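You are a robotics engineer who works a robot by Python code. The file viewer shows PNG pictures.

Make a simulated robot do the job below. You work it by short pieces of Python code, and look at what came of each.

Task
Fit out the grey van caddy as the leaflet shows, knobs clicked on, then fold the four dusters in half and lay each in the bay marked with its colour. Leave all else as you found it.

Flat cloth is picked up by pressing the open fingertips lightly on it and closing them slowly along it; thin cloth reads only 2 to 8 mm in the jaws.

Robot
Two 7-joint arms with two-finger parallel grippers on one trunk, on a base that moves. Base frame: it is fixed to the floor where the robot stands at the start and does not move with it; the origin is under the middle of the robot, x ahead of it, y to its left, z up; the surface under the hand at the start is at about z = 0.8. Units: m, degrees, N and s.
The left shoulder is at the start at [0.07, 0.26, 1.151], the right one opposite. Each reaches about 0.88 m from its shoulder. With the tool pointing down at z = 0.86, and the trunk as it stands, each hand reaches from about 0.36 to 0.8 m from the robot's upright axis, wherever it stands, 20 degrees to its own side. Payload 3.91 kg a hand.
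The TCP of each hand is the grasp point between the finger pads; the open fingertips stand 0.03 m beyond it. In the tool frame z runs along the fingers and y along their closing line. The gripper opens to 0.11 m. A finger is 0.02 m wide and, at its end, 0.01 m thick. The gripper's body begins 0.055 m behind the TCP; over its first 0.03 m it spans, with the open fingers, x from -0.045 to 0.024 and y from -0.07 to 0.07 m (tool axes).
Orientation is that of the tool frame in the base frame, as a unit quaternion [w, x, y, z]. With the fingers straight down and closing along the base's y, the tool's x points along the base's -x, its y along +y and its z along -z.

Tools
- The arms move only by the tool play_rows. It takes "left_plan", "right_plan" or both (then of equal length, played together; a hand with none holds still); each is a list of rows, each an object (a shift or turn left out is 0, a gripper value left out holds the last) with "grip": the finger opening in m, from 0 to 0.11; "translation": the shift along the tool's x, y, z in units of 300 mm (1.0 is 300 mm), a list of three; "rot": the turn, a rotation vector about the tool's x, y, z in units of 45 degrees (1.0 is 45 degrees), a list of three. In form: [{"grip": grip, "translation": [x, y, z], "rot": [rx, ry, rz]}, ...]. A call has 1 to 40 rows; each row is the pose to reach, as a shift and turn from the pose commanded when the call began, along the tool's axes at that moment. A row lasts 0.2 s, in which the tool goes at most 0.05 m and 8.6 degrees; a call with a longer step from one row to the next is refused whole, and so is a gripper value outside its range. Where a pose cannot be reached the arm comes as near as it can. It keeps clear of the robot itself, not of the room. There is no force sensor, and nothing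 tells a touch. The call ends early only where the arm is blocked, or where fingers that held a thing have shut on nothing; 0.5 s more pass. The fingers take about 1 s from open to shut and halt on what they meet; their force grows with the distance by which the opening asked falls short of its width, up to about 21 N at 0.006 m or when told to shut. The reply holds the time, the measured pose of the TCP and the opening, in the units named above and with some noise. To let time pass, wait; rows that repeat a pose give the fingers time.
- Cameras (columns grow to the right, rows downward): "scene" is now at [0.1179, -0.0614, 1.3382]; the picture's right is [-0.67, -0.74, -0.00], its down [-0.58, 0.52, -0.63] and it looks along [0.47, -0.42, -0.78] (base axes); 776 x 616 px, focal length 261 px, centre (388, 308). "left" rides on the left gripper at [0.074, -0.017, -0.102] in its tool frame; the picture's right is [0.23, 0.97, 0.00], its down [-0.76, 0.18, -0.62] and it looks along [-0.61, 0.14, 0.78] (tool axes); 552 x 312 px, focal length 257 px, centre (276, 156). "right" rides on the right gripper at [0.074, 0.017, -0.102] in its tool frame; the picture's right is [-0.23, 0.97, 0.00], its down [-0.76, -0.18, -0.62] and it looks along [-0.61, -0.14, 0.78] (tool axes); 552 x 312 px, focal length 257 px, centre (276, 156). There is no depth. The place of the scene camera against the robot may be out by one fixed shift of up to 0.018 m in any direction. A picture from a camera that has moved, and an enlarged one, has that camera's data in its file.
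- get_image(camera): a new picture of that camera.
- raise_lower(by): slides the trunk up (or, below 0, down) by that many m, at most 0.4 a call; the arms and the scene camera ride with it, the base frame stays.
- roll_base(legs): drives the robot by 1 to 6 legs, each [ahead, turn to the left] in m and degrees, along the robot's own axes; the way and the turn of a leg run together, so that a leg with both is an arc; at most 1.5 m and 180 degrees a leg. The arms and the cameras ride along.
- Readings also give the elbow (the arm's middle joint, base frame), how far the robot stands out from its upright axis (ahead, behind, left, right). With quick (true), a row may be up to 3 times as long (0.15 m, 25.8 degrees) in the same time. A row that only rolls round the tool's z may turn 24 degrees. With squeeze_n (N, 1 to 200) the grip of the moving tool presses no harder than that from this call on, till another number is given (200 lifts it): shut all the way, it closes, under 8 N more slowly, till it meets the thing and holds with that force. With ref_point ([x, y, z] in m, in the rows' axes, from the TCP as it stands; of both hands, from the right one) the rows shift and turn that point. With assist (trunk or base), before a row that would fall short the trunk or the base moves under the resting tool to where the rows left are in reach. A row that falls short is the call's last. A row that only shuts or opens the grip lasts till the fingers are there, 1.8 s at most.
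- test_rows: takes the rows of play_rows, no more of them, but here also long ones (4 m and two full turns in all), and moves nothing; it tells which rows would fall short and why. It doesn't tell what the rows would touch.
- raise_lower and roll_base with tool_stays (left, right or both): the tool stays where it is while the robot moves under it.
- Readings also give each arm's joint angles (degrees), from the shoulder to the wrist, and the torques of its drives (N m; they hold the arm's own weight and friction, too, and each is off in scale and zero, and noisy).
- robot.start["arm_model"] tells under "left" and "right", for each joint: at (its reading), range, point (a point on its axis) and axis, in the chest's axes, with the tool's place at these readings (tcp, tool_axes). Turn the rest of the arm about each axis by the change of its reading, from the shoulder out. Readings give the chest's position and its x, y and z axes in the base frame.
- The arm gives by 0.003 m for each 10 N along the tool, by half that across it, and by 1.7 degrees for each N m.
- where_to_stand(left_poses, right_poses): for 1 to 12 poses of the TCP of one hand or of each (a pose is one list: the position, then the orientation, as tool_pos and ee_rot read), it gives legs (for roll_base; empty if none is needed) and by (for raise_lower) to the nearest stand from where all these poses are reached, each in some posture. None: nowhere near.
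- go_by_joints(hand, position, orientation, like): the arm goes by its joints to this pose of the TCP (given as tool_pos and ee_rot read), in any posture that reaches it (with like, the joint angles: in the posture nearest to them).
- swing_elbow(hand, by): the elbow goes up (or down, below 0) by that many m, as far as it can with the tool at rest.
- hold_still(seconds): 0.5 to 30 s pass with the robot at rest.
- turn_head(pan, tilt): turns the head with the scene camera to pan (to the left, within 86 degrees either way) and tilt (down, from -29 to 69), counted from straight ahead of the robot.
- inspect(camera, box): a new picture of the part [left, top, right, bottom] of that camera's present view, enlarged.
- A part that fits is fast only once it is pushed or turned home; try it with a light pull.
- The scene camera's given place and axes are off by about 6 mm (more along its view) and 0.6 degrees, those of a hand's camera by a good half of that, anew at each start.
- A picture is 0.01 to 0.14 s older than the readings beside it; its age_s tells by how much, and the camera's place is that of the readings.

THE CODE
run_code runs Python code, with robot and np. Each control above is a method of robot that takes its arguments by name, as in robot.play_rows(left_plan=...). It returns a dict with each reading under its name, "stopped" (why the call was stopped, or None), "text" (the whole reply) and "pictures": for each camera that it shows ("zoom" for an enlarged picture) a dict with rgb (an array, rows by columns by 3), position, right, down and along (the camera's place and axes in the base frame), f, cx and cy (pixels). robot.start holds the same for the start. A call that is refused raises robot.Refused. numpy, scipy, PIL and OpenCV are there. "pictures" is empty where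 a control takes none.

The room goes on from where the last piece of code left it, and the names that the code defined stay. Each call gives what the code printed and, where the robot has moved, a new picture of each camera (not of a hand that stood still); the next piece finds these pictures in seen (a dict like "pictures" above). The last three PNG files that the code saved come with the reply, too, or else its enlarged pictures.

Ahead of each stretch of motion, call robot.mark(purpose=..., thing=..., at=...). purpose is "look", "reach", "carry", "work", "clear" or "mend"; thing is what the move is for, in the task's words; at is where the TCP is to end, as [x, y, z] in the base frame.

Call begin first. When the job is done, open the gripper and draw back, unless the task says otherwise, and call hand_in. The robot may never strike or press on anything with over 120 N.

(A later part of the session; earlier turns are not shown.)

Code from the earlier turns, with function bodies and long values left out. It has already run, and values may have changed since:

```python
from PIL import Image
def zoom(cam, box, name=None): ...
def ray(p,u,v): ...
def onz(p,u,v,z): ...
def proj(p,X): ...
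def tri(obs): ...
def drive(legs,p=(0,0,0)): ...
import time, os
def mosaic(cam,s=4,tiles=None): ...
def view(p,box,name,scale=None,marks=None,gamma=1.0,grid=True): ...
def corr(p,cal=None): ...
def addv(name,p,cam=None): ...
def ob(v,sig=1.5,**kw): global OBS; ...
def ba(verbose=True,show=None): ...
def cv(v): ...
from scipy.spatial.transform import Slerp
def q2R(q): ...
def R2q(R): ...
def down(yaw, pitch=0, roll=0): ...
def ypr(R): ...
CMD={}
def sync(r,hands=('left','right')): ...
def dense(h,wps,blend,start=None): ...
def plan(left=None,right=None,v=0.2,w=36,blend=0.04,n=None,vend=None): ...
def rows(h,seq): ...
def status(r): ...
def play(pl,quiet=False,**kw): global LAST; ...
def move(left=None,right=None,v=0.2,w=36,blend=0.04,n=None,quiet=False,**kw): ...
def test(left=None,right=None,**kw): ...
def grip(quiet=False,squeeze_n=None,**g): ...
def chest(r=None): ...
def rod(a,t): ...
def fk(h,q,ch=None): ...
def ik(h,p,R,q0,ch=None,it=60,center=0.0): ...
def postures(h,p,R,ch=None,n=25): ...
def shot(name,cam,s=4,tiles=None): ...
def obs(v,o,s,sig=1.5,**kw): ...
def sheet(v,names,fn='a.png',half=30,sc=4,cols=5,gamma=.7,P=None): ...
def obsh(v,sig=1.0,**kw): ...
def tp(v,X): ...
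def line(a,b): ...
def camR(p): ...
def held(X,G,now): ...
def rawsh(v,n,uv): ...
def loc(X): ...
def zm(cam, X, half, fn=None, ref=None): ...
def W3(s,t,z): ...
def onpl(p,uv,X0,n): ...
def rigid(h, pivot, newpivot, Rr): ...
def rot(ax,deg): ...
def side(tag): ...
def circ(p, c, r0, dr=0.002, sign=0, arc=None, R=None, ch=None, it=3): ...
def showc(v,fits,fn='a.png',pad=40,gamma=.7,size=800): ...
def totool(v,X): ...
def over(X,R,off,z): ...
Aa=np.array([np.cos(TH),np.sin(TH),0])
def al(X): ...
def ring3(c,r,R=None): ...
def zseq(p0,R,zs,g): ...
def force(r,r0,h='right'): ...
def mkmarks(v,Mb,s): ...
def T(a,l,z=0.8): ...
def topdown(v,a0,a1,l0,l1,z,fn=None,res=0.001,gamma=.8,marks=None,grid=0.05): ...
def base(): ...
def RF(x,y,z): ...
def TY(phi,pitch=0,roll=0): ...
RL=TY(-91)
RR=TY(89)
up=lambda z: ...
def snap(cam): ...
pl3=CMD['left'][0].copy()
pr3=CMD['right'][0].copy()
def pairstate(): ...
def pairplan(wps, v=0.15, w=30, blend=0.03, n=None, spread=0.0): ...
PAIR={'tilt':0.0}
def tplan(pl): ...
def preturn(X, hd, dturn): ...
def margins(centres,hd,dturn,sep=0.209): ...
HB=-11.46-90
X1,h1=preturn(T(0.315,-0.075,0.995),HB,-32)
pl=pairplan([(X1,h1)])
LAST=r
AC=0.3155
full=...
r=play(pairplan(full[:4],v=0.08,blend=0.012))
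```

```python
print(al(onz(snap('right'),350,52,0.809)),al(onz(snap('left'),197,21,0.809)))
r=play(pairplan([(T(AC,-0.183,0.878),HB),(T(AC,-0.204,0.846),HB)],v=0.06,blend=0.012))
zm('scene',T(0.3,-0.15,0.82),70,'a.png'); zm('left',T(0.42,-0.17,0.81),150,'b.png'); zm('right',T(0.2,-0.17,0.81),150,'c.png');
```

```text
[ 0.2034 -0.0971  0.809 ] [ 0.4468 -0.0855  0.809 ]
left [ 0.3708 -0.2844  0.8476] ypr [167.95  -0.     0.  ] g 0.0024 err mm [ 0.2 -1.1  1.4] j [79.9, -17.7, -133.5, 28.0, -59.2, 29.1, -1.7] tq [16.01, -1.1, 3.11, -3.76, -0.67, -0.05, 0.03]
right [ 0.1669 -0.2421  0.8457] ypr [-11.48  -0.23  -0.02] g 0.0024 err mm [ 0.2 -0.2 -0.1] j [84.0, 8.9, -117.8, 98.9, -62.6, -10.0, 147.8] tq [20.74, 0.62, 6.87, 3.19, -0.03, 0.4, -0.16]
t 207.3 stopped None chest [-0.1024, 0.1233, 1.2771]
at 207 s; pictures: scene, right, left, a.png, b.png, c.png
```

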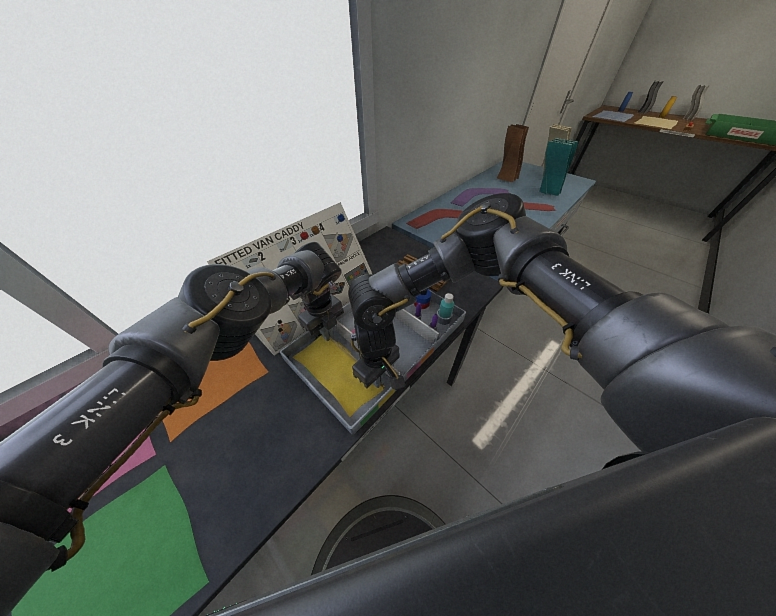

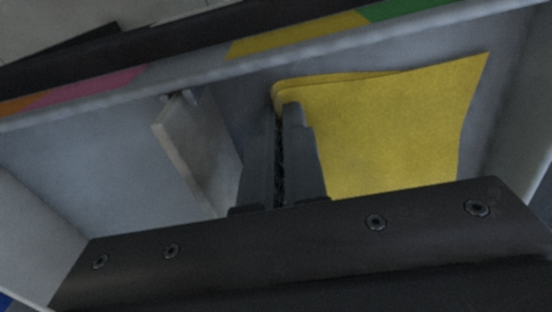

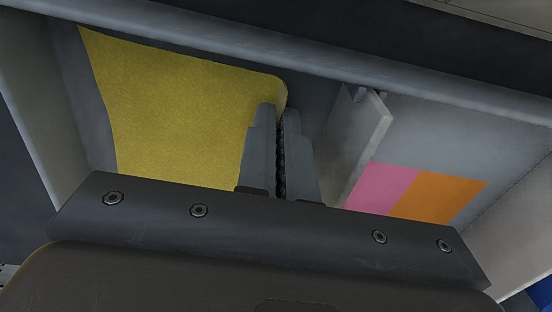

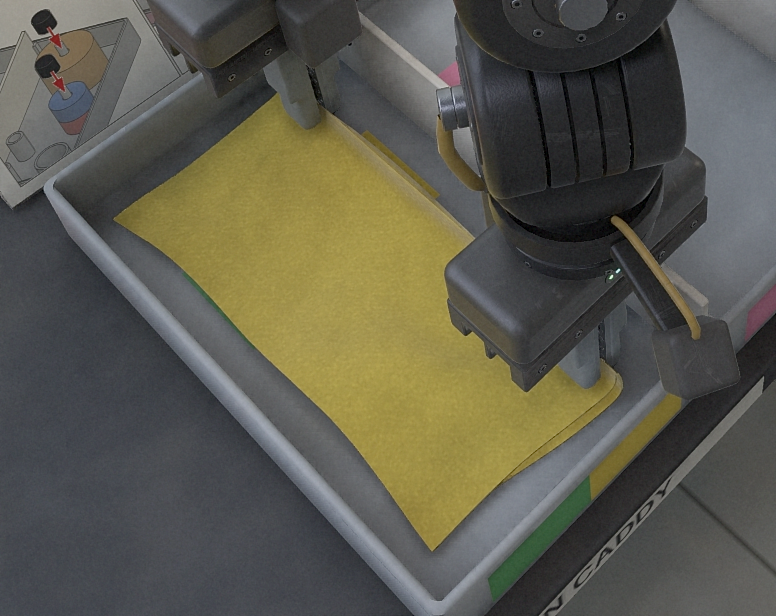

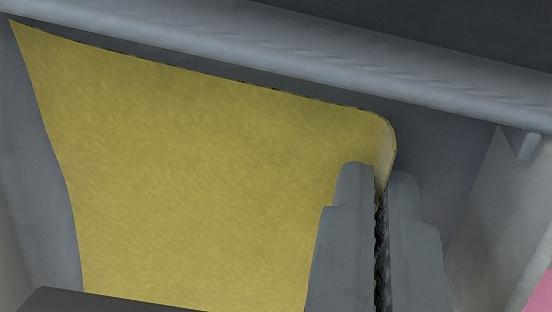

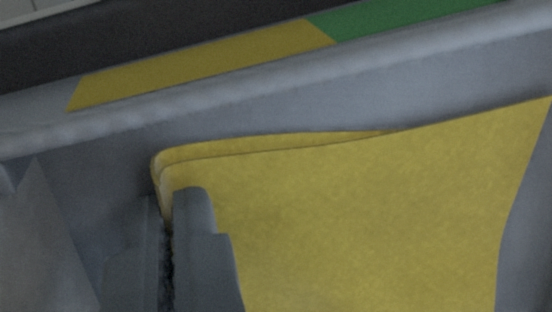

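```python
robot.mark(purpose="clear", thing="yellow duster", at=T(0.21,-0.19,0.95).tolist())
r=grip(left=0.02,right=0.02,quiet=True)
r=play(pairplan([(T(AC,-0.206,0.885),HB),(T(AC,-0.195,0.95),HB)],v=0.1,blend=0.012))
zm('scene',T(0.3,-0.15,0.82),70,'a.png'); zm('left',T(0.42,-0.17,0.81),110,'b.png'); zm('right',T(0.2,-0.17,0.81),110,'c.png');
```

```text
left [ 0.3729 -0.2736  0.9509] ypr [167.95  -0.     0.  ] g 0.0196 err mm [0.5 0.9 0.7] j [93.3, -8.1, -118.9, 50.8, -68.5, 20.7, 2.7] tq [17.32, -0.66, 6.24, -3.13, -0.16, 0.26, 0.0]
right [ 0.169  -0.232   0.9499] ypr [-11.36  -0.23  -0.02] g 0.0196 err mm [0.5 1.1 0.1] j [95.4, 9.8, -111.0, 109.7, -69.4, -1.5, 157.4] tq [21.04, 0.73, 7.31, 1.38, -0.13, 0.03, -0.19]
t 210.0 stopped None chest [-0.1023, 0.1234, 1.2758]
at 210 s; pictures: scene, right, left, a.png, b.png, c.png
```

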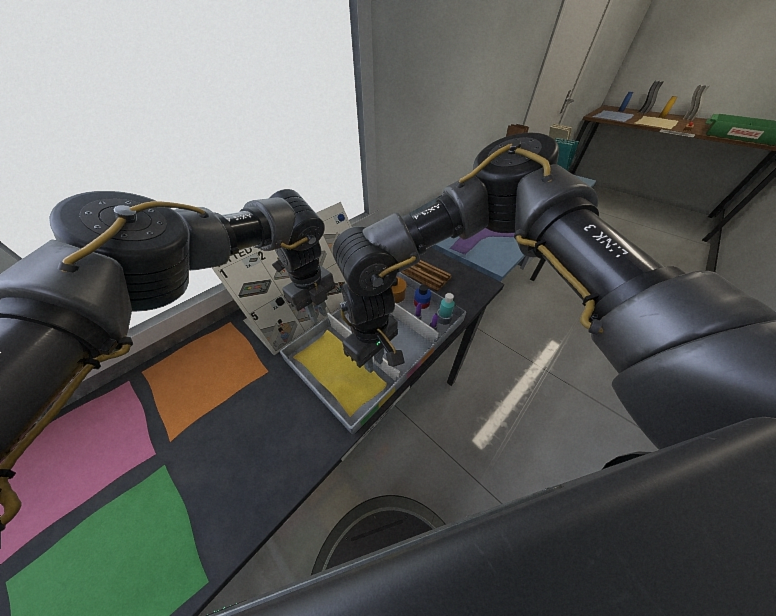

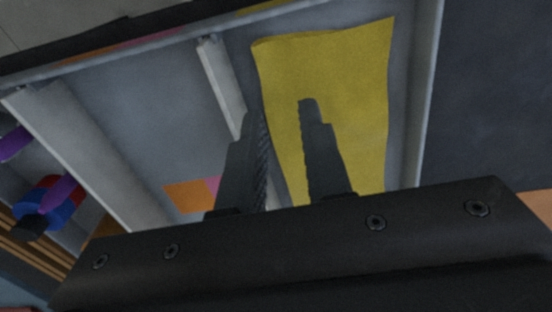

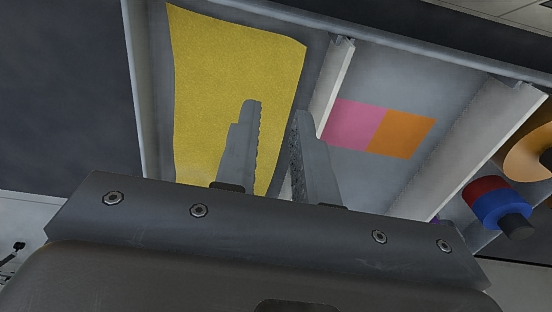

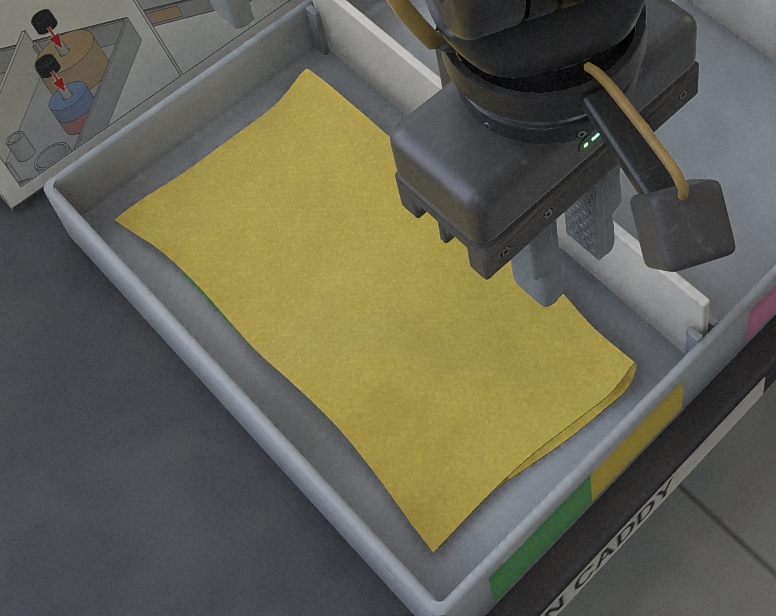

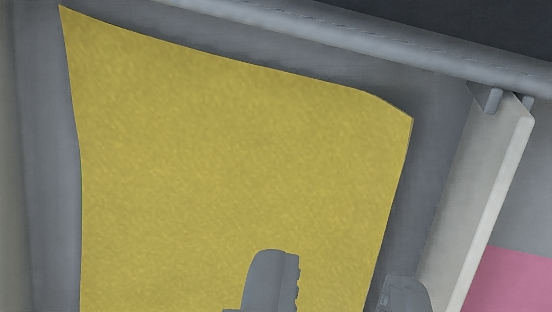

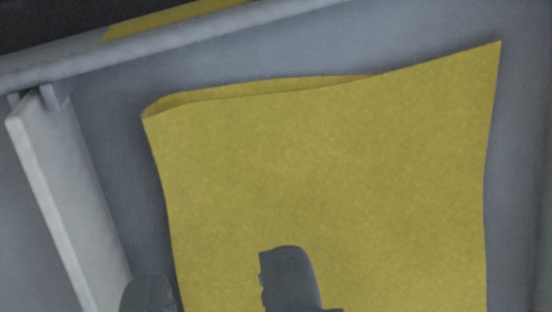

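```python
H0=-11.46
def approach(ac,lc,dturn,z=0.95,fwd=0.0,g=0.06):
    # formation such that, after the base leg, the hands hang over the ends of the midline
    c,h=base(); e=drive([[fwd,dturn]],(c[0],c[1],h))[-1]; W={}
    for hand,dl,da,phi in (('left',0.104,0.001,-91),('right',-0.106,-0.003,89)):
        X=T(ac+da,lc+dl,z); rel=rot([0,0,1],-e[2]).apply(X-[e[0],e[1],0])
        W[hand]=[(c+rot([0,0,1],h).apply(rel),down(phi+H0-dturn),g)]
    return W
W=approach(0.300,0.373,54)
t_=test(**W); assert 'every row' in t_['text']
robot.mark(purpose="reach", thing="green duster", at=T(0.297,0.267,0.83).tolist())
r=move(**W,quiet=True)
r=robot.roll_base(legs=[[0,54]]); LAST=r; sync(r); status(r); print(al(CMD['left'][0]),al(CMD['right'][0]),base()[1]+11.46)
def survey(tag,ac,lc):
    shot('R'+tag,'right',2,lambda i,j:True); shot('L'+tag,'left',2,lambda i,j:True); shot('S'+tag,'scene',2)
    A_=[]
    for v in ('R'+tag,'L'+tag,'S'+tag):
        topdown(v,ac-0.16,ac+0.16,lc-0.17,lc+0.17,0.801,'t.png',res=0.0008,marks=[[(ac+.001,lc+.104)],[(ac-.003,lc-.106)]]); A_.append(np.array(Image.open('t.png')))
    os.remove('t.png'); Image.fromarray(np.hstack(A_)).save('a.png')
survey('44',0.300,0.373)
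```

```text
8 rows: every row is in reach
left [0.3883 0.4116 0.9496] ypr [-102.02    0.02   -0.16] g 0.0584 err mm [0. 0. 0.] j [95.5, 21.7, -113.0, 93.7, -68.8, 3.9, 47.9] tq [15.84, -1.45, 9.0, -0.74, -0.14, 0.27, 0.06]
right [0.3438 0.2067 0.95  ] ypr [77.91 -0.23 -0.11] g 0.0584 err mm [0. 0. 0.] j [96.6, -0.9, -112.6, 98.7, -66.8, 3.2, 122.7] tq [21.43, 1.54, 7.22, 0.8, -0.11, 0.0, -0.14]
t 215.2 stopped None chest [-0.1025, 0.1243, 1.2761]
[0.2988 0.4805 0.9496] [0.2959 0.2709 0.95  ] 23.17780623049014
at 215 s; pictures: scene, right, left, a.png
```

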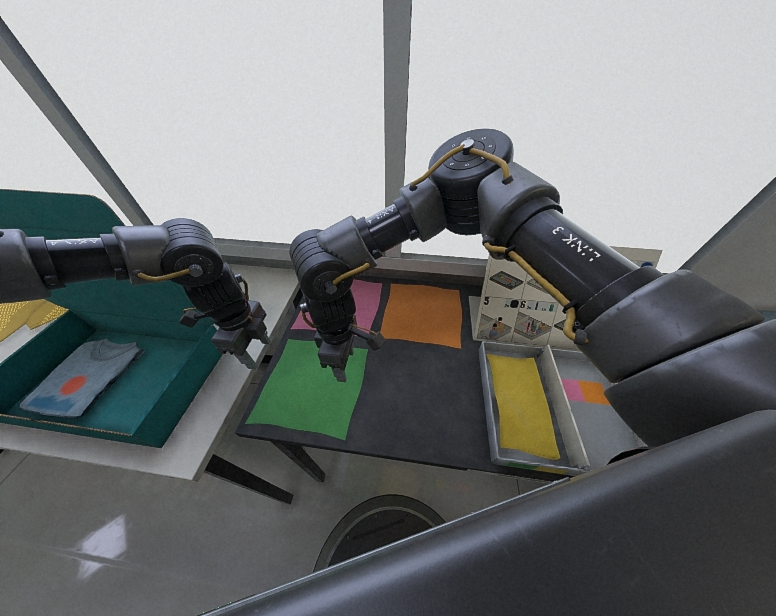

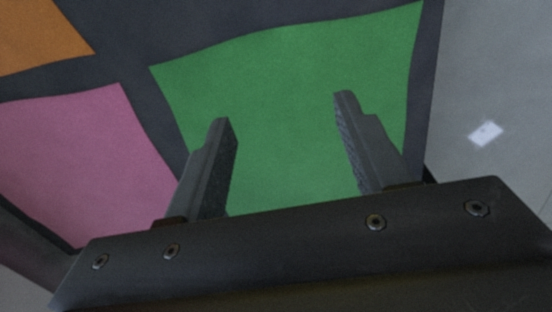

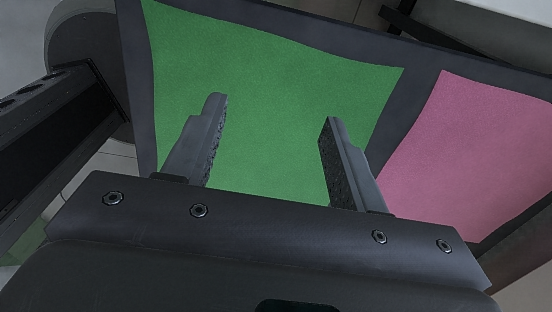

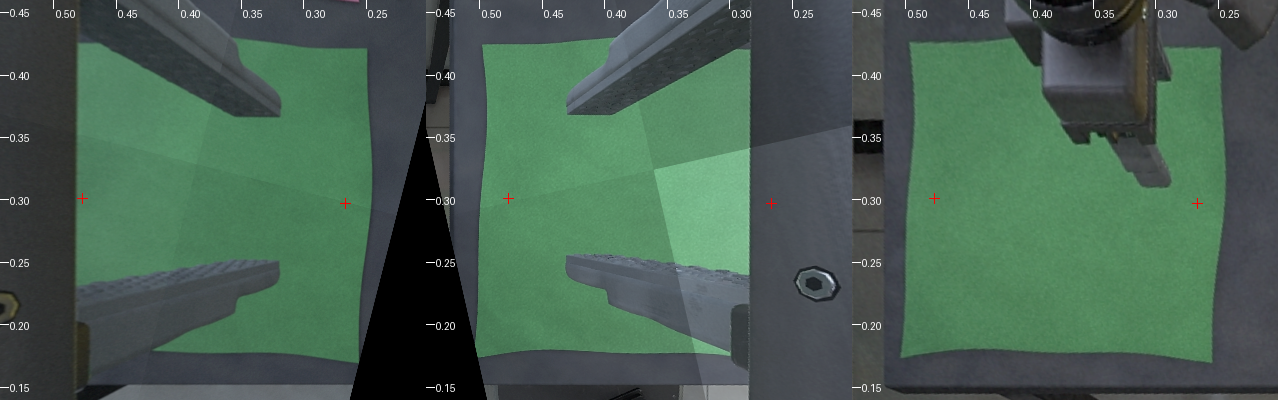

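```python
def pinch(ac,lc,thing,zt=0.8298):
    pl_=T(ac+0.001,lc+0.104,zt-0.0003); pr_=T(ac-0.003,lc-0.106,zt+0.0002)
    rf=move(left=[(pl_+up(.05),RL,0.06),(pl_+up(.01),RL)],right=[(pr_+up(.05),RR,0.06),(pr_+up(.01),RR)],v=0.16,quiet=True)
    r=move(left=[(pl_,RL)],right=[(pr_,RR)],v=0.03,n=3); print(force(r,rf,'left'),force(r,rf,'right'))
    return pl_,pr_
def shut(pl_,pr_,thing):
    robot.mark(purpose="work", thing=thing, at=pr_.tolist())
    gs=[0.053,0.046,0.039,0.032,0.025,0.018,0.011,0.0]
    try:
        r=play({'left':[(pl_+up(0.00005*i),RL,g) for i,g in enumerate(gs)],'right':[(pr_+up(0.00005*i),RR,g) for i,g in enumerate(gs)]})
    except RuntimeError:
        for h in ('left','right'): CMD[h][2]=LAST[h+'_grip_width']
        r=play({h:[(CMD[h][0]-up(0.0015),CMD[h][1],0.0)] for h in ('left','right')})
    return r
def flaps():
    for h in ('left','right'): print(h,al(CMD[h][0]))
pl_,pr_=pinch(0.300,0.374,'green duster')
```

```text
left [0.3901 0.4084 0.831 ] ypr [-102.5    -0.11    0.23] g 0.0584 err mm [ 0.1 -0.3  1.5] j [82.4, 18.1, -116.8, 81.3, -60.1, -3.1, 39.9] tq [14.38, -1.33, 7.12, 0.22, 0.11, 0.24, 0.01]
right [0.3445 0.2037 0.8323] ypr [77.41  0.16  0.02] g 0.0584 err mm [0.2 0.1 2.3] j [83.6, -3.1, -120.7, 87.1, -59.2, -5.0, 114.9] tq [20.12, -0.71, 5.86, 1.77, 0.02, -0.03, -0.13]
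t 217.8 stopped None chest [-0.1031, 0.1233, 1.2774]
[-0.3  1.7  3.9] [ 0.  -1.3  3.5]
at 218 s; pictures: scene, right, left
```

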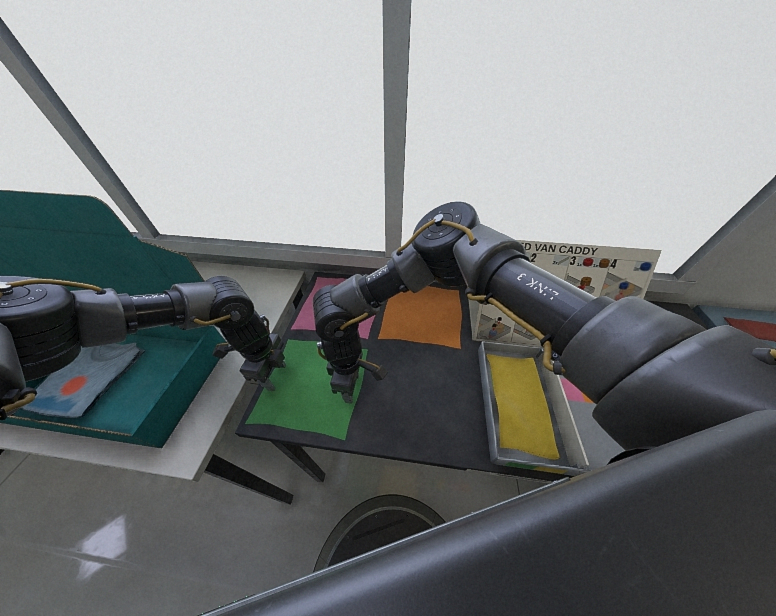

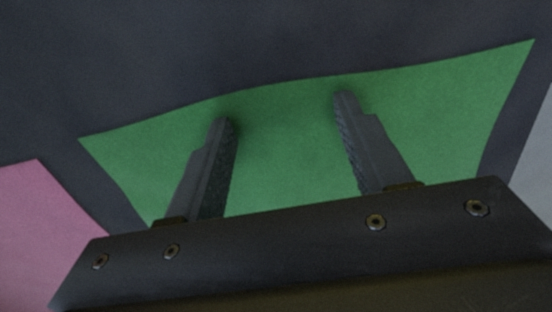

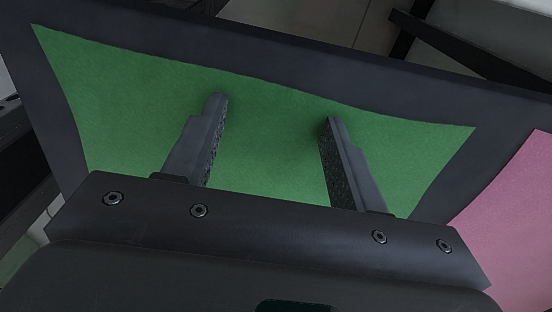

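```python
r=shut(pl_,pr_,'green duster')
zm('scene',T(0.3,0.37),90,'a.png'); 
```

```text
left [0.3899 0.4078 0.8311] ypr [-102.34   -0.18    0.14] g 0.0 err mm [-0.1 -0.9  1.2] j [82.4, 18.0, -116.6, 81.4, -60.4, -3.2, 40.2] tq [15.59, -0.46, 7.58, 0.23, 0.01, 0.12, 0.05]
right [0.3444 0.2038 0.8323] ypr [77.82  0.43 -0.2 ] g 0.0032 err mm [0.1 0.2 2. ] j [83.5, -3.0, -120.5, 87.4, -59.3, -5.5, 114.6] tq [19.27, 0.25, 5.37, 1.85, -0.37, 0.14, -0.16]
t 227.7 stopped None chest [-0.103, 0.1236, 1.2772]
at 228 s; pictures: scene, right, left, a.png
```

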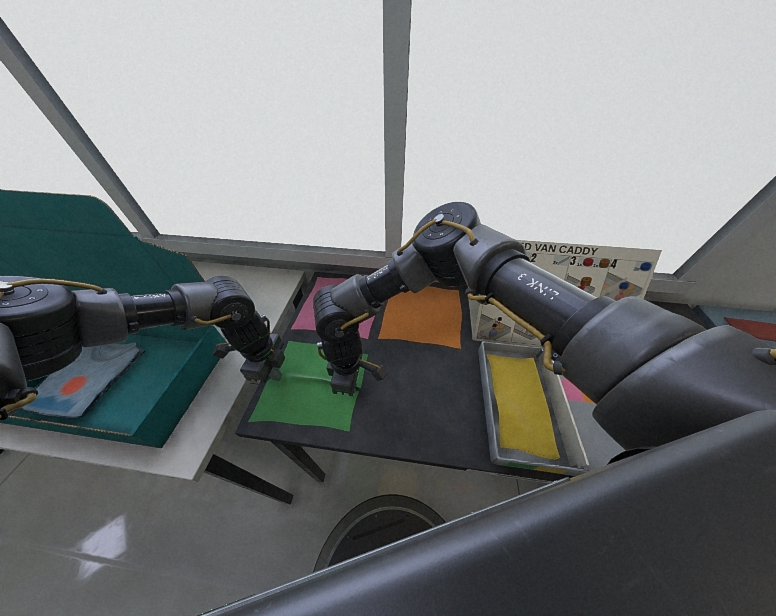

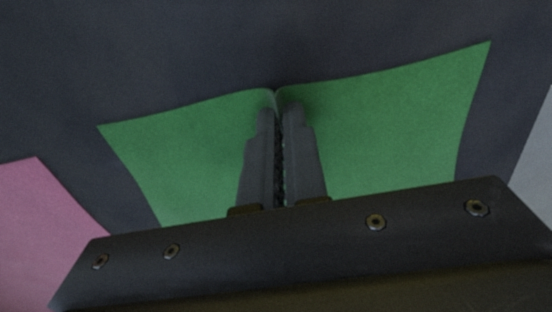

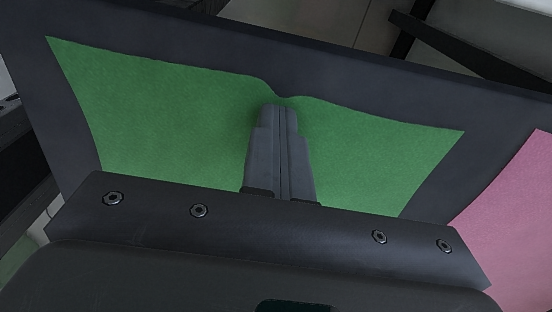

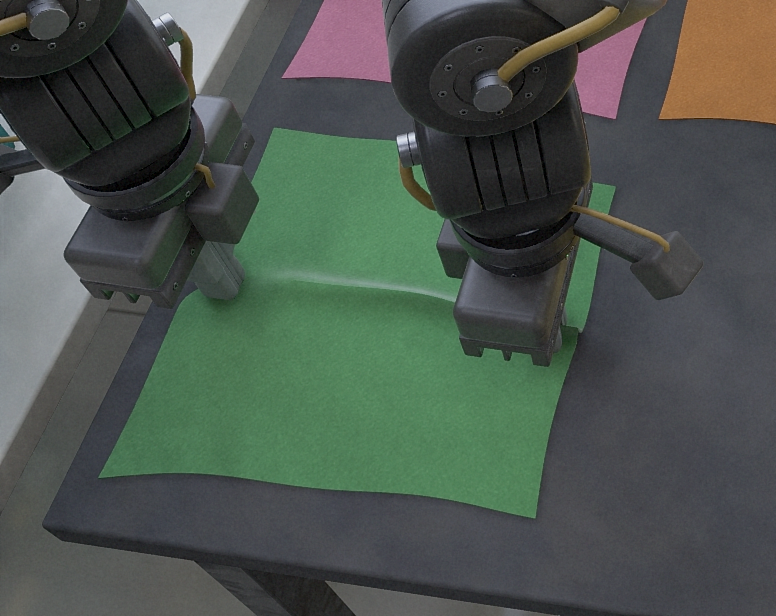

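```python
robot.mark(purpose="mend", thing="green duster", at=pl_.tolist())
r=play({'left':[(pl_+up(0.008),RL,0.0),(pl_+up(0.016),RL,0.012),(pl_+up(0.02),RL,0.035),(pl_+up(0.02),RL,0.055)]})
zm('left',T(0.3,0.48),150,'a.png'); zm('scene',T(0.3,0.42),70,'b.png');
```

```text
left [0.3899 0.4082 0.8498] ypr [-102.5    -0.27    0.22] g 0.0549 err mm [-0.1 -0.5  0.3] j [84.8, 18.6, -116.8, 84.1, -61.2, -2.4, 42.0] tq [16.12, -0.38, 8.32, -0.08, -0.14, 0.25, 0.0]
right [0.3445 0.2038 0.8323] ypr [77.82  0.43 -0.2 ] g 0.0028 err mm [0.2 0.2 2. ] j [83.5, -3.0, -120.5, 87.4, -59.3, -5.5, 114.6] tq [19.62, 0.22, 5.38, 1.98, -0.3, 0.0, -0.19]
t 228.8 stopped None chest [-0.1027, 0.1238, 1.2773]
at 229 s; pictures: scene, left, a.png, b.png
```

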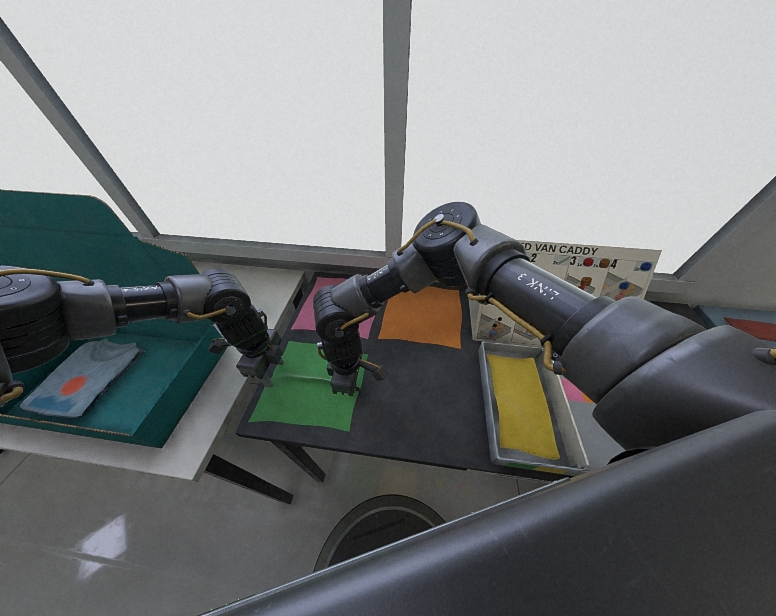

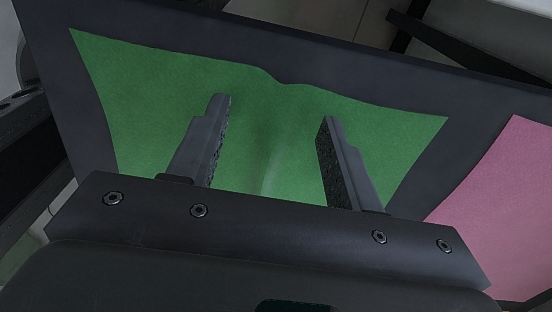

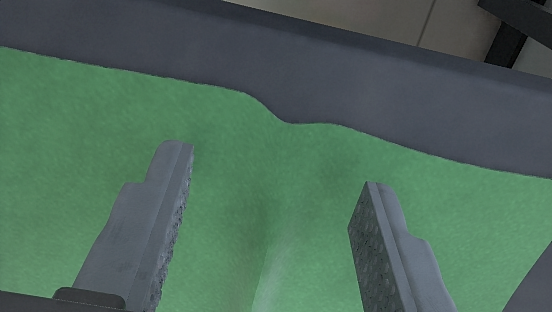

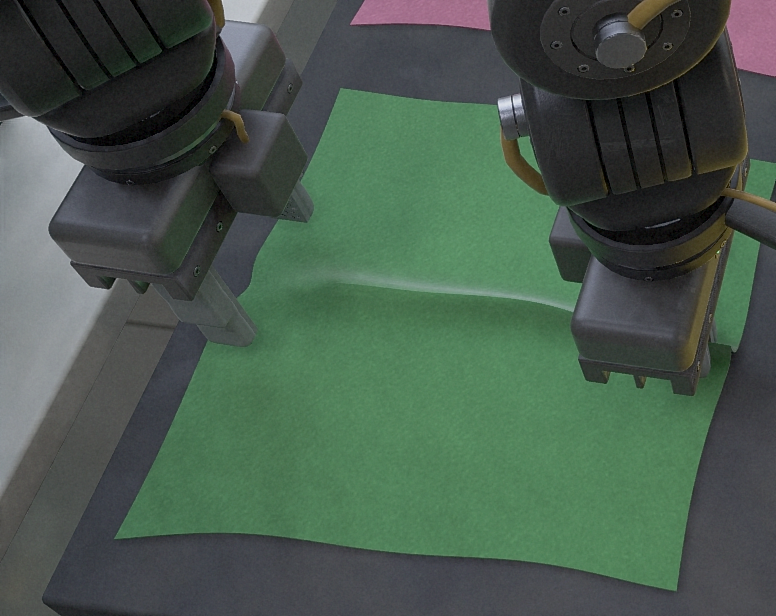

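```python
p=snap('left'); c1,c2=[al(onz(p,*uv,0.801)) for uv in ((68,27),(448,117))]; print(c1,c2,(c1+c2)/2, al(onz(p,268,185,0.808)))
pl_=T((c1[0]+c2[0])/2,0.464,0.8288)
rf=LAST
r=move(left=[(pl_+up(0.012),RL,0.05),(pl_,RL,0.05)],v=0.04,blend=0.005); print(force(r,rf,'left'))
r=play({'left':[(pl_,RL,g) for g in (0.04,0.028,0.015,0.0)]})
zm('left',T(0.3,0.48),150,'a.png');
```

```text
[0.1784 0.5003 0.801 ] [0.4186 0.4941 0.801 ] [0.2985 0.4972 0.801 ] [0.3085 0.4106 0.808 ]
left [0.3848 0.3943 0.8309] ypr [-102.5    -0.18    0.14] g 0.05 err mm [ 0.1 -1.1  2.1] j [82.5, 16.9, -116.9, 82.9, -60.4, -4.0, 42.6] tq [15.12, -0.96, 7.36, 0.08, -0.05, 0.17, -0.01]
right [0.3444 0.2038 0.8323] ypr [77.82  0.43 -0.2 ] g 0.0028 err mm [0.1 0.2 2. ] j [83.5, -3.0, -120.5, 87.4, -59.3, -5.5, 114.6] tq [19.27, -0.16, 4.97, 1.83, -0.38, 0.03, -0.25]
t 230.2 stopped None chest [-0.1029, 0.1236, 1.2773]
[-0.   0.5  2.6]
left [0.3852 0.3939 0.8307] ypr [-102.5    -0.36    0.29] g 0.0056 err mm [ 0.5 -1.5  1.9] j [82.4, 16.8, -116.8, 82.9, -60.4, -4.1, 42.6] tq [14.24, -0.43, 6.75, 0.9, -0.41, 0.42, 0.03]
right [0.3444 0.2037 0.8323] ypr [77.82  0.43 -0.2 ] g 0.0028 err mm [0.1 0.1 2. ] j [83.5, -3.0, -120.5, 87.4, -59.3, -5.5, 114.6] tq [19.56, 0.36, 5.1, 2.07, -0.37, 0.03, -0.17]
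t 236.8 stopped None chest [-0.103, 0.1235, 1.2773]
at 237 s; pictures: scene, left, a.png
```

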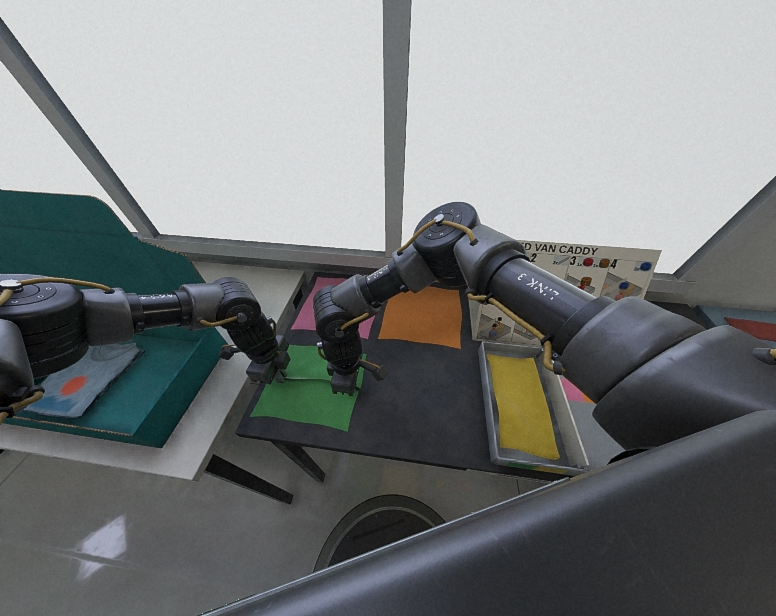

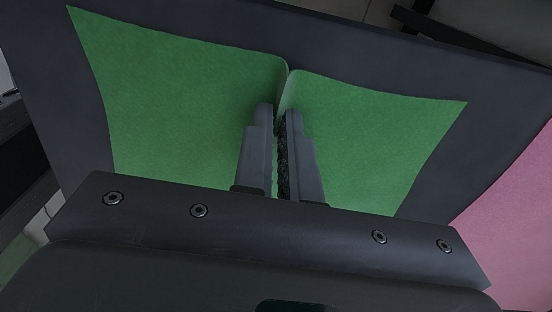

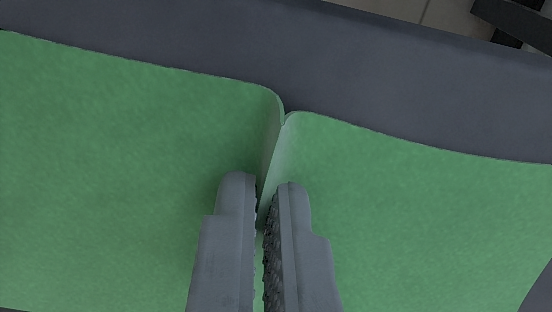

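```python
for cam,uvs in (('left',((66,5),(468,101))),('right',((96,125),(491,41)))):
    p=snap(cam); print(cam,al(CMD[cam][0]),[al(onz(p,*uv,0.801)) for uv in uvs])
def level():
    z=(CMD['left'][0][2]+CMD['right'][0][2])/2
def carry(X,dturn,thing,zl=0.955,via=None,hb=None):
    c0,h0=pairstate(); X1,h1=preturn(X,HB if hb is None else hb,dturn); up0=c0.copy(); up0[2]=zl
    W=[(up0,h0)]+(via or [])+[(X1,h1)]
    pl=pairplan(W,v=0.11,w=28,blend=0.02); assert tplan(pl)
    return pl
AC=0.309; dt=-60
print(margins([T(AC,-0.085,0.995),T(AC,-0.204,0.85)],HB,dt,0.196))
pl=carry(T(AC,-0.085,0.995),dt,'green duster')
robot.mark(purpose="work", thing="green duster", at=T(0.21,-0.204,0.85).tolist())
r=play(pl)
zm('scene',pairstate()[0]-up(0.08),100,'a.png');
```

```text
left [0.2985 0.464  0.8288] [array([0.1913, 0.5021, 0.801 ]), array([0.4052, 0.4984, 0.801 ])]
right [0.297  0.268  0.8304] [array([0.4042, 0.2448, 0.801 ]), array([0.1911, 0.251 , 0.801 ])]
[('l', 23, 0, 24), ('r', 3, 0, 168), ('l', 20, 0, 5), ('r', 21, 0, 143)]
14 rows: every row is in reach
left [0.3887 0.3993 0.9946] ypr [-131.84   -0.1     0.05] g 0.0024 err mm [ 0.1 -0.4  0.4] j [101.4, 20.7, -113.3, 96.7, -69.7, 8.2, 21.8] tq [16.04, -1.38, 9.08, -1.11, -0.18, 0.18, 0.05]
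right [0.2589 0.2527 0.9959] ypr [47.9   0.1  -0.05] g 0.0028 err mm [ 0.  -0.1  0.1] j [100.8, -10.1, -105.3, 105.9, -70.6, 5.4, 169.4] tq [19.19, 2.48, 7.53, 0.72, -0.12, 0.1, -0.12]
t 240.0 stopped None chest [-0.1023, 0.1239, 1.2764]
at 240 s; pictures: scene, right, left, a.png
```

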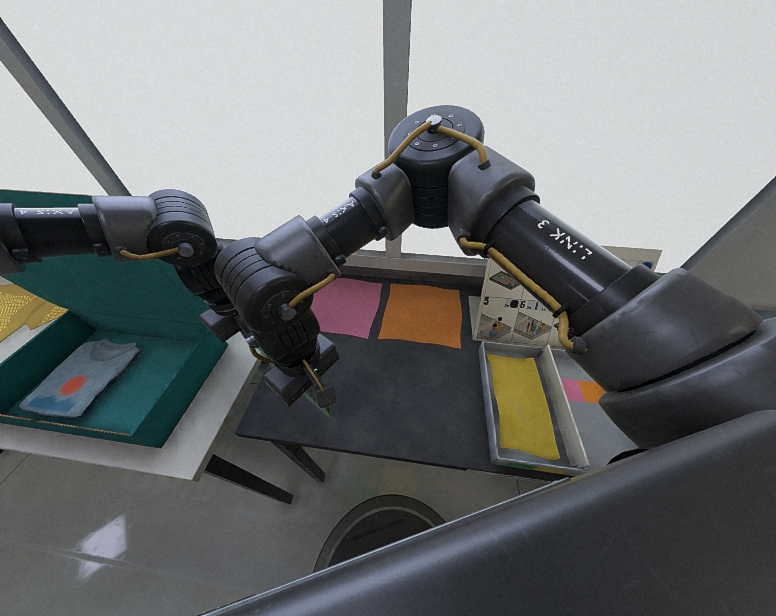

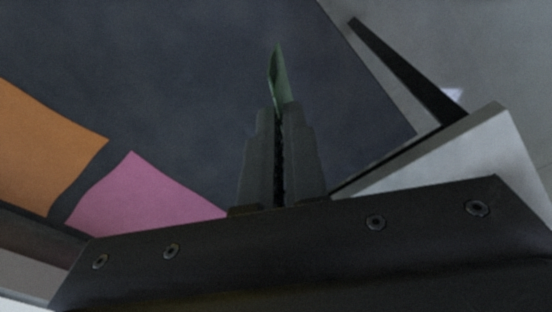

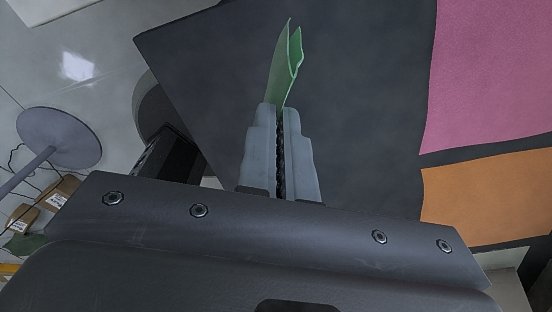

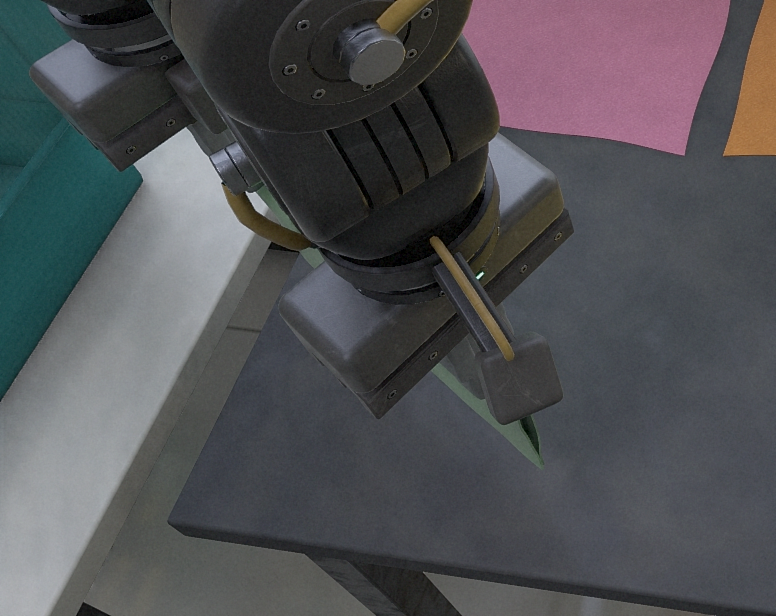

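```python
robot.mark(purpose="carry", thing="green duster", at=T(0.21,-0.206,0.851).tolist())
r=robot.roll_base(legs=[[0,dt]]); LAST=r; sync(r); print(al(CMD['left'][0]),al(CMD['right'][0]),pairstate()[1]+11.46,r['stopped'])
dz=0.005
full=[(T(AC,-0.098,0.985),HB),(T(AC,-0.100,0.950+dz),HB),(T(AC,-0.123,0.931+dz),HB),(T(AC,-0.155,0.902+dz),HB),(T(AC,-0.186,0.877+dz),HB),(T(AC,-0.206,0.846+dz),HB)]
pl=pairplan(full,v=0.07,blend=0.012); assert tplan(pl)
r=play(pl)
zm('scene',T(0.3,-0.15,0.82),70,'a.png'); zm('left',T(0.42,-0.17,0.81),150,'b.png'); zm('right',T(0.2,-0.17,0.81),150,'c.png');
```

```text
[ 0.4009 -0.101   0.9938] [ 0.205  -0.0947  0.9955] -91.8458132685962 None
17 rows: every row is in reach
left [ 0.3581 -0.2827  0.8503] ypr [167.95   0.09   0.24] g 0.0024 err mm [0.2 0.1 0.1] j [83.8, 0.0, -120.5, 54.8, -60.9, 11.8, 7.6] tq [17.49, -1.25, 6.3, -2.3, -0.25, 0.07, -0.02]
right [ 0.1658 -0.2437  0.8521] ypr [-12.05   0.24  -0.09] g 0.0028 err mm [-0.1  0.1  0.2] j [86.6, -0.3, -120.4, 92.6, -59.7, -4.9, 144.4] tq [21.15, -0.42, 6.54, 2.48, -0.23, 0.22, -0.11]
t 248.3 stopped None chest [-0.1023, 0.1235, 1.2763]
at 248 s; pictures: scene, right, left, a.png, b.png, c.png
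```

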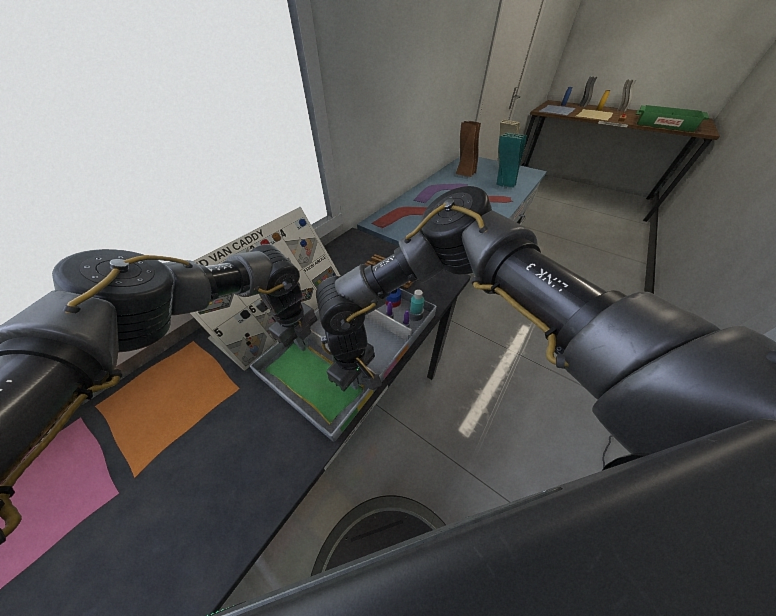

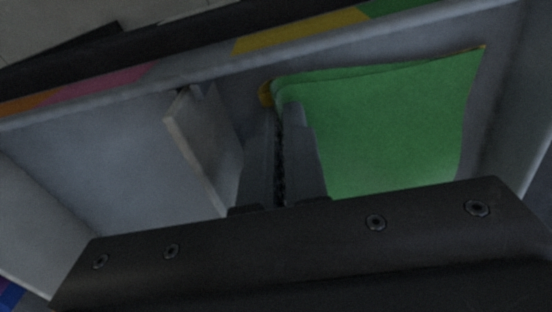

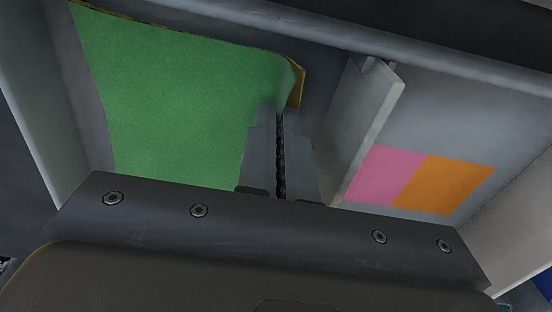

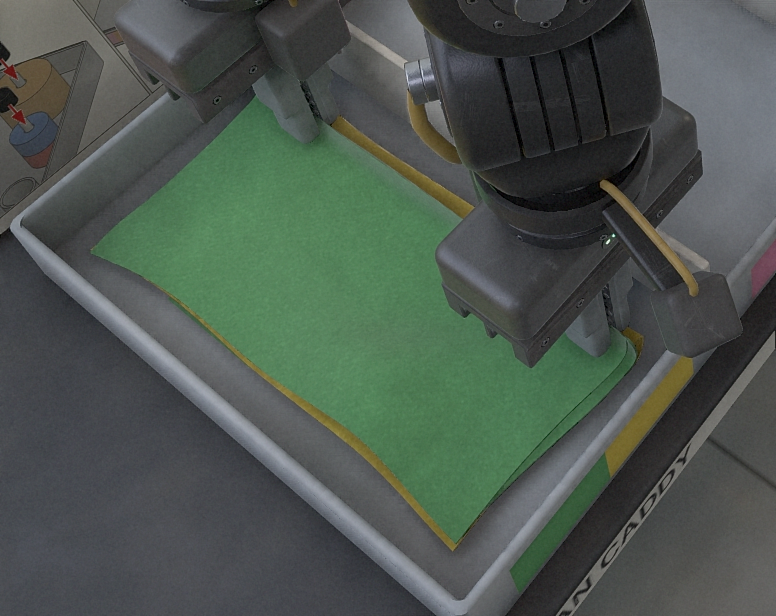

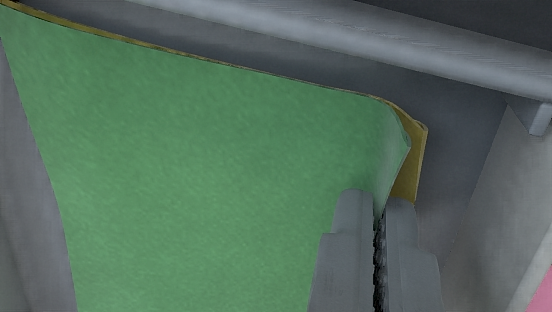

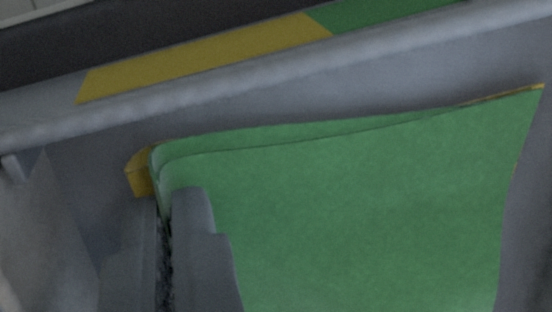

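```python
robot.mark(purpose="clear", thing="green duster", at=T(0.21,-0.19,0.97).tolist())
r=grip(left=0.02,right=0.02,quiet=True)
r=play(pairplan([(T(AC,-0.208,0.89),HB),(T(AC,-0.195,0.97),HB)],v=0.11,blend=0.012))
zm('scene',T(0.3,-0.15,0.82),70,'a.png')
c_,h_=base(); print(al(c_),h_-H0)
RRi=TY(-91)
def chest_at(a,l,hd,z): return T(a,l,z),rot([0,0,1],hd+H0).as_matrix()
ql=LAST['left_joint angles']; qr=list(LAST['right_joint angles']); qr[6]=-90
for nm,hd,pts in (('orange',-5,((0.590,0.192),(0.586,0.007))),('pink',16,((0.590,0.468),(0.586,0.283)))):
    for z in (0.83,1.0):
        ch=chest_at(0,0.145,hd,1.216)
        print(nm,z,[(np.round(q).astype(int).tolist(),round(e,4),round(mg),al(el)) for q,e,mg,el in (ik('left',T(*pts[0],z),RL,ql,ch,center=4),ik('right',T(*pts[1],z),RRi,qr,ch,center=4))])
for l_,z in ((-0.26,1.015),(-0.371,0.848)):
    ch=chest_at(0,0.145,-63,1.216)
    print('bay',z,[(np.round(q).astype(int).tolist(),round(e,4),round(mg),al(el)) for q,e,mg,el in (ik('left',T(0.412,l_,z),TY(180),ql,ch,center=4),ik('right',T(0.227,l_,z),TY(180),qr,ch,center=4))])
print('leaflet left edge',al(onz(cv('S6'),1152,1362,0.8)),al(onpl(cv('S6'),(1111,950),Aa*0.65,Aa)))
zm('scene',T(0.6,-0.06,0.93),80,'b.png');
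```

```text
left [ 0.36   -0.272   0.9694] ypr [167.95   0.09   0.24] g 0.0203 err mm [-0.1 -0.   0.3] j [96.4, 5.9, -114.9, 70.5, -68.8, 13.9, 13.9] tq [17.24, -0.61, 7.94, -2.18, -0.19, 0.3, -0.01]
right [ 0.1677 -0.2333  0.971 ] ypr [-12.05   0.24  -0.09] g 0.0199 err mm [-0.4 -0.3  0.1] j [99.2, 1.2, -112.1, 103.5, -66.6, 3.8, 153.2] tq [21.99, 1.19, 7.56, 0.82, -0.15, 0.09, -0.14]
t 255.7 stopped None chest [-0.1023, 0.1235, 1.2789]
[-0.1248  0.1007  0.    ] -38.61117762263145
orange 0.83 [([90, 5, -120, 70, -61, 10, 72], np.float64(0.0), 23, array([0.4704, 0.3685, 1.2007])), ([90, 2, -121, 65, -61, 12, -118], np.float64(0.0), 23, array([ 0.4257, -0.1375,  1.1973]))]
orange 1.0 [([112, 5, -124, 82, -62, 26, 80], np.float64(0.0), 22, array([0.449 , 0.3771, 1.3441])), ([112, 3, -124, 77, -62, 28, -110], np.float64(0.0), 22, array([ 0.4053, -0.144 ,  1.3392]))]
pink 0.83 [([87, 1, -124, 43, -63, 22, 32], np.float64(0.0), 21, array([0.3637, 0.4982, 1.1783])), ([88, -8, -121, 53, -63, 16, -98], np.float64(0.0), 15, array([0.4735, 0.0911, 1.1862]))]
pink 1.0 [([108, 3, -129, 58, -66, 35, 40], np.float64(0.0), 18, array([0.3488, 0.512 , 1.3146])), ([110, -6, -125, 67, -63, 32, -88], np.float64(0.0), 17, array([0.4638, 0.0752, 1.3286]))]
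bay 1.015 [([117, 19, -124, 98, -62, 22, 49], np.float64(0.0), 22, array([ 0.504 , -0.0519,  1.3657])), ([118, -5, -116, 99, -58, 23, -49], np.float64(0.0), 18, array([ 0.0084, -0.3084,  1.3777]))]
bay 0.848 [([90, 1, -123, 50, -63, 21, 26], np.float64(0.0), 21, array([ 0.4209, -0.1441,  1.1976])), ([92, -3, -120, 71, -62, 12, -77], np.float64(0.0), 20, array([ 0.0123, -0.3501,  1.2148]))]
leaflet left edge [ 0.4984 -0.0566  0.8   ] [ 0.65   -0.0609  1.0593]
at 256 s; pictures: scene, right, left, a.png, b.png
```

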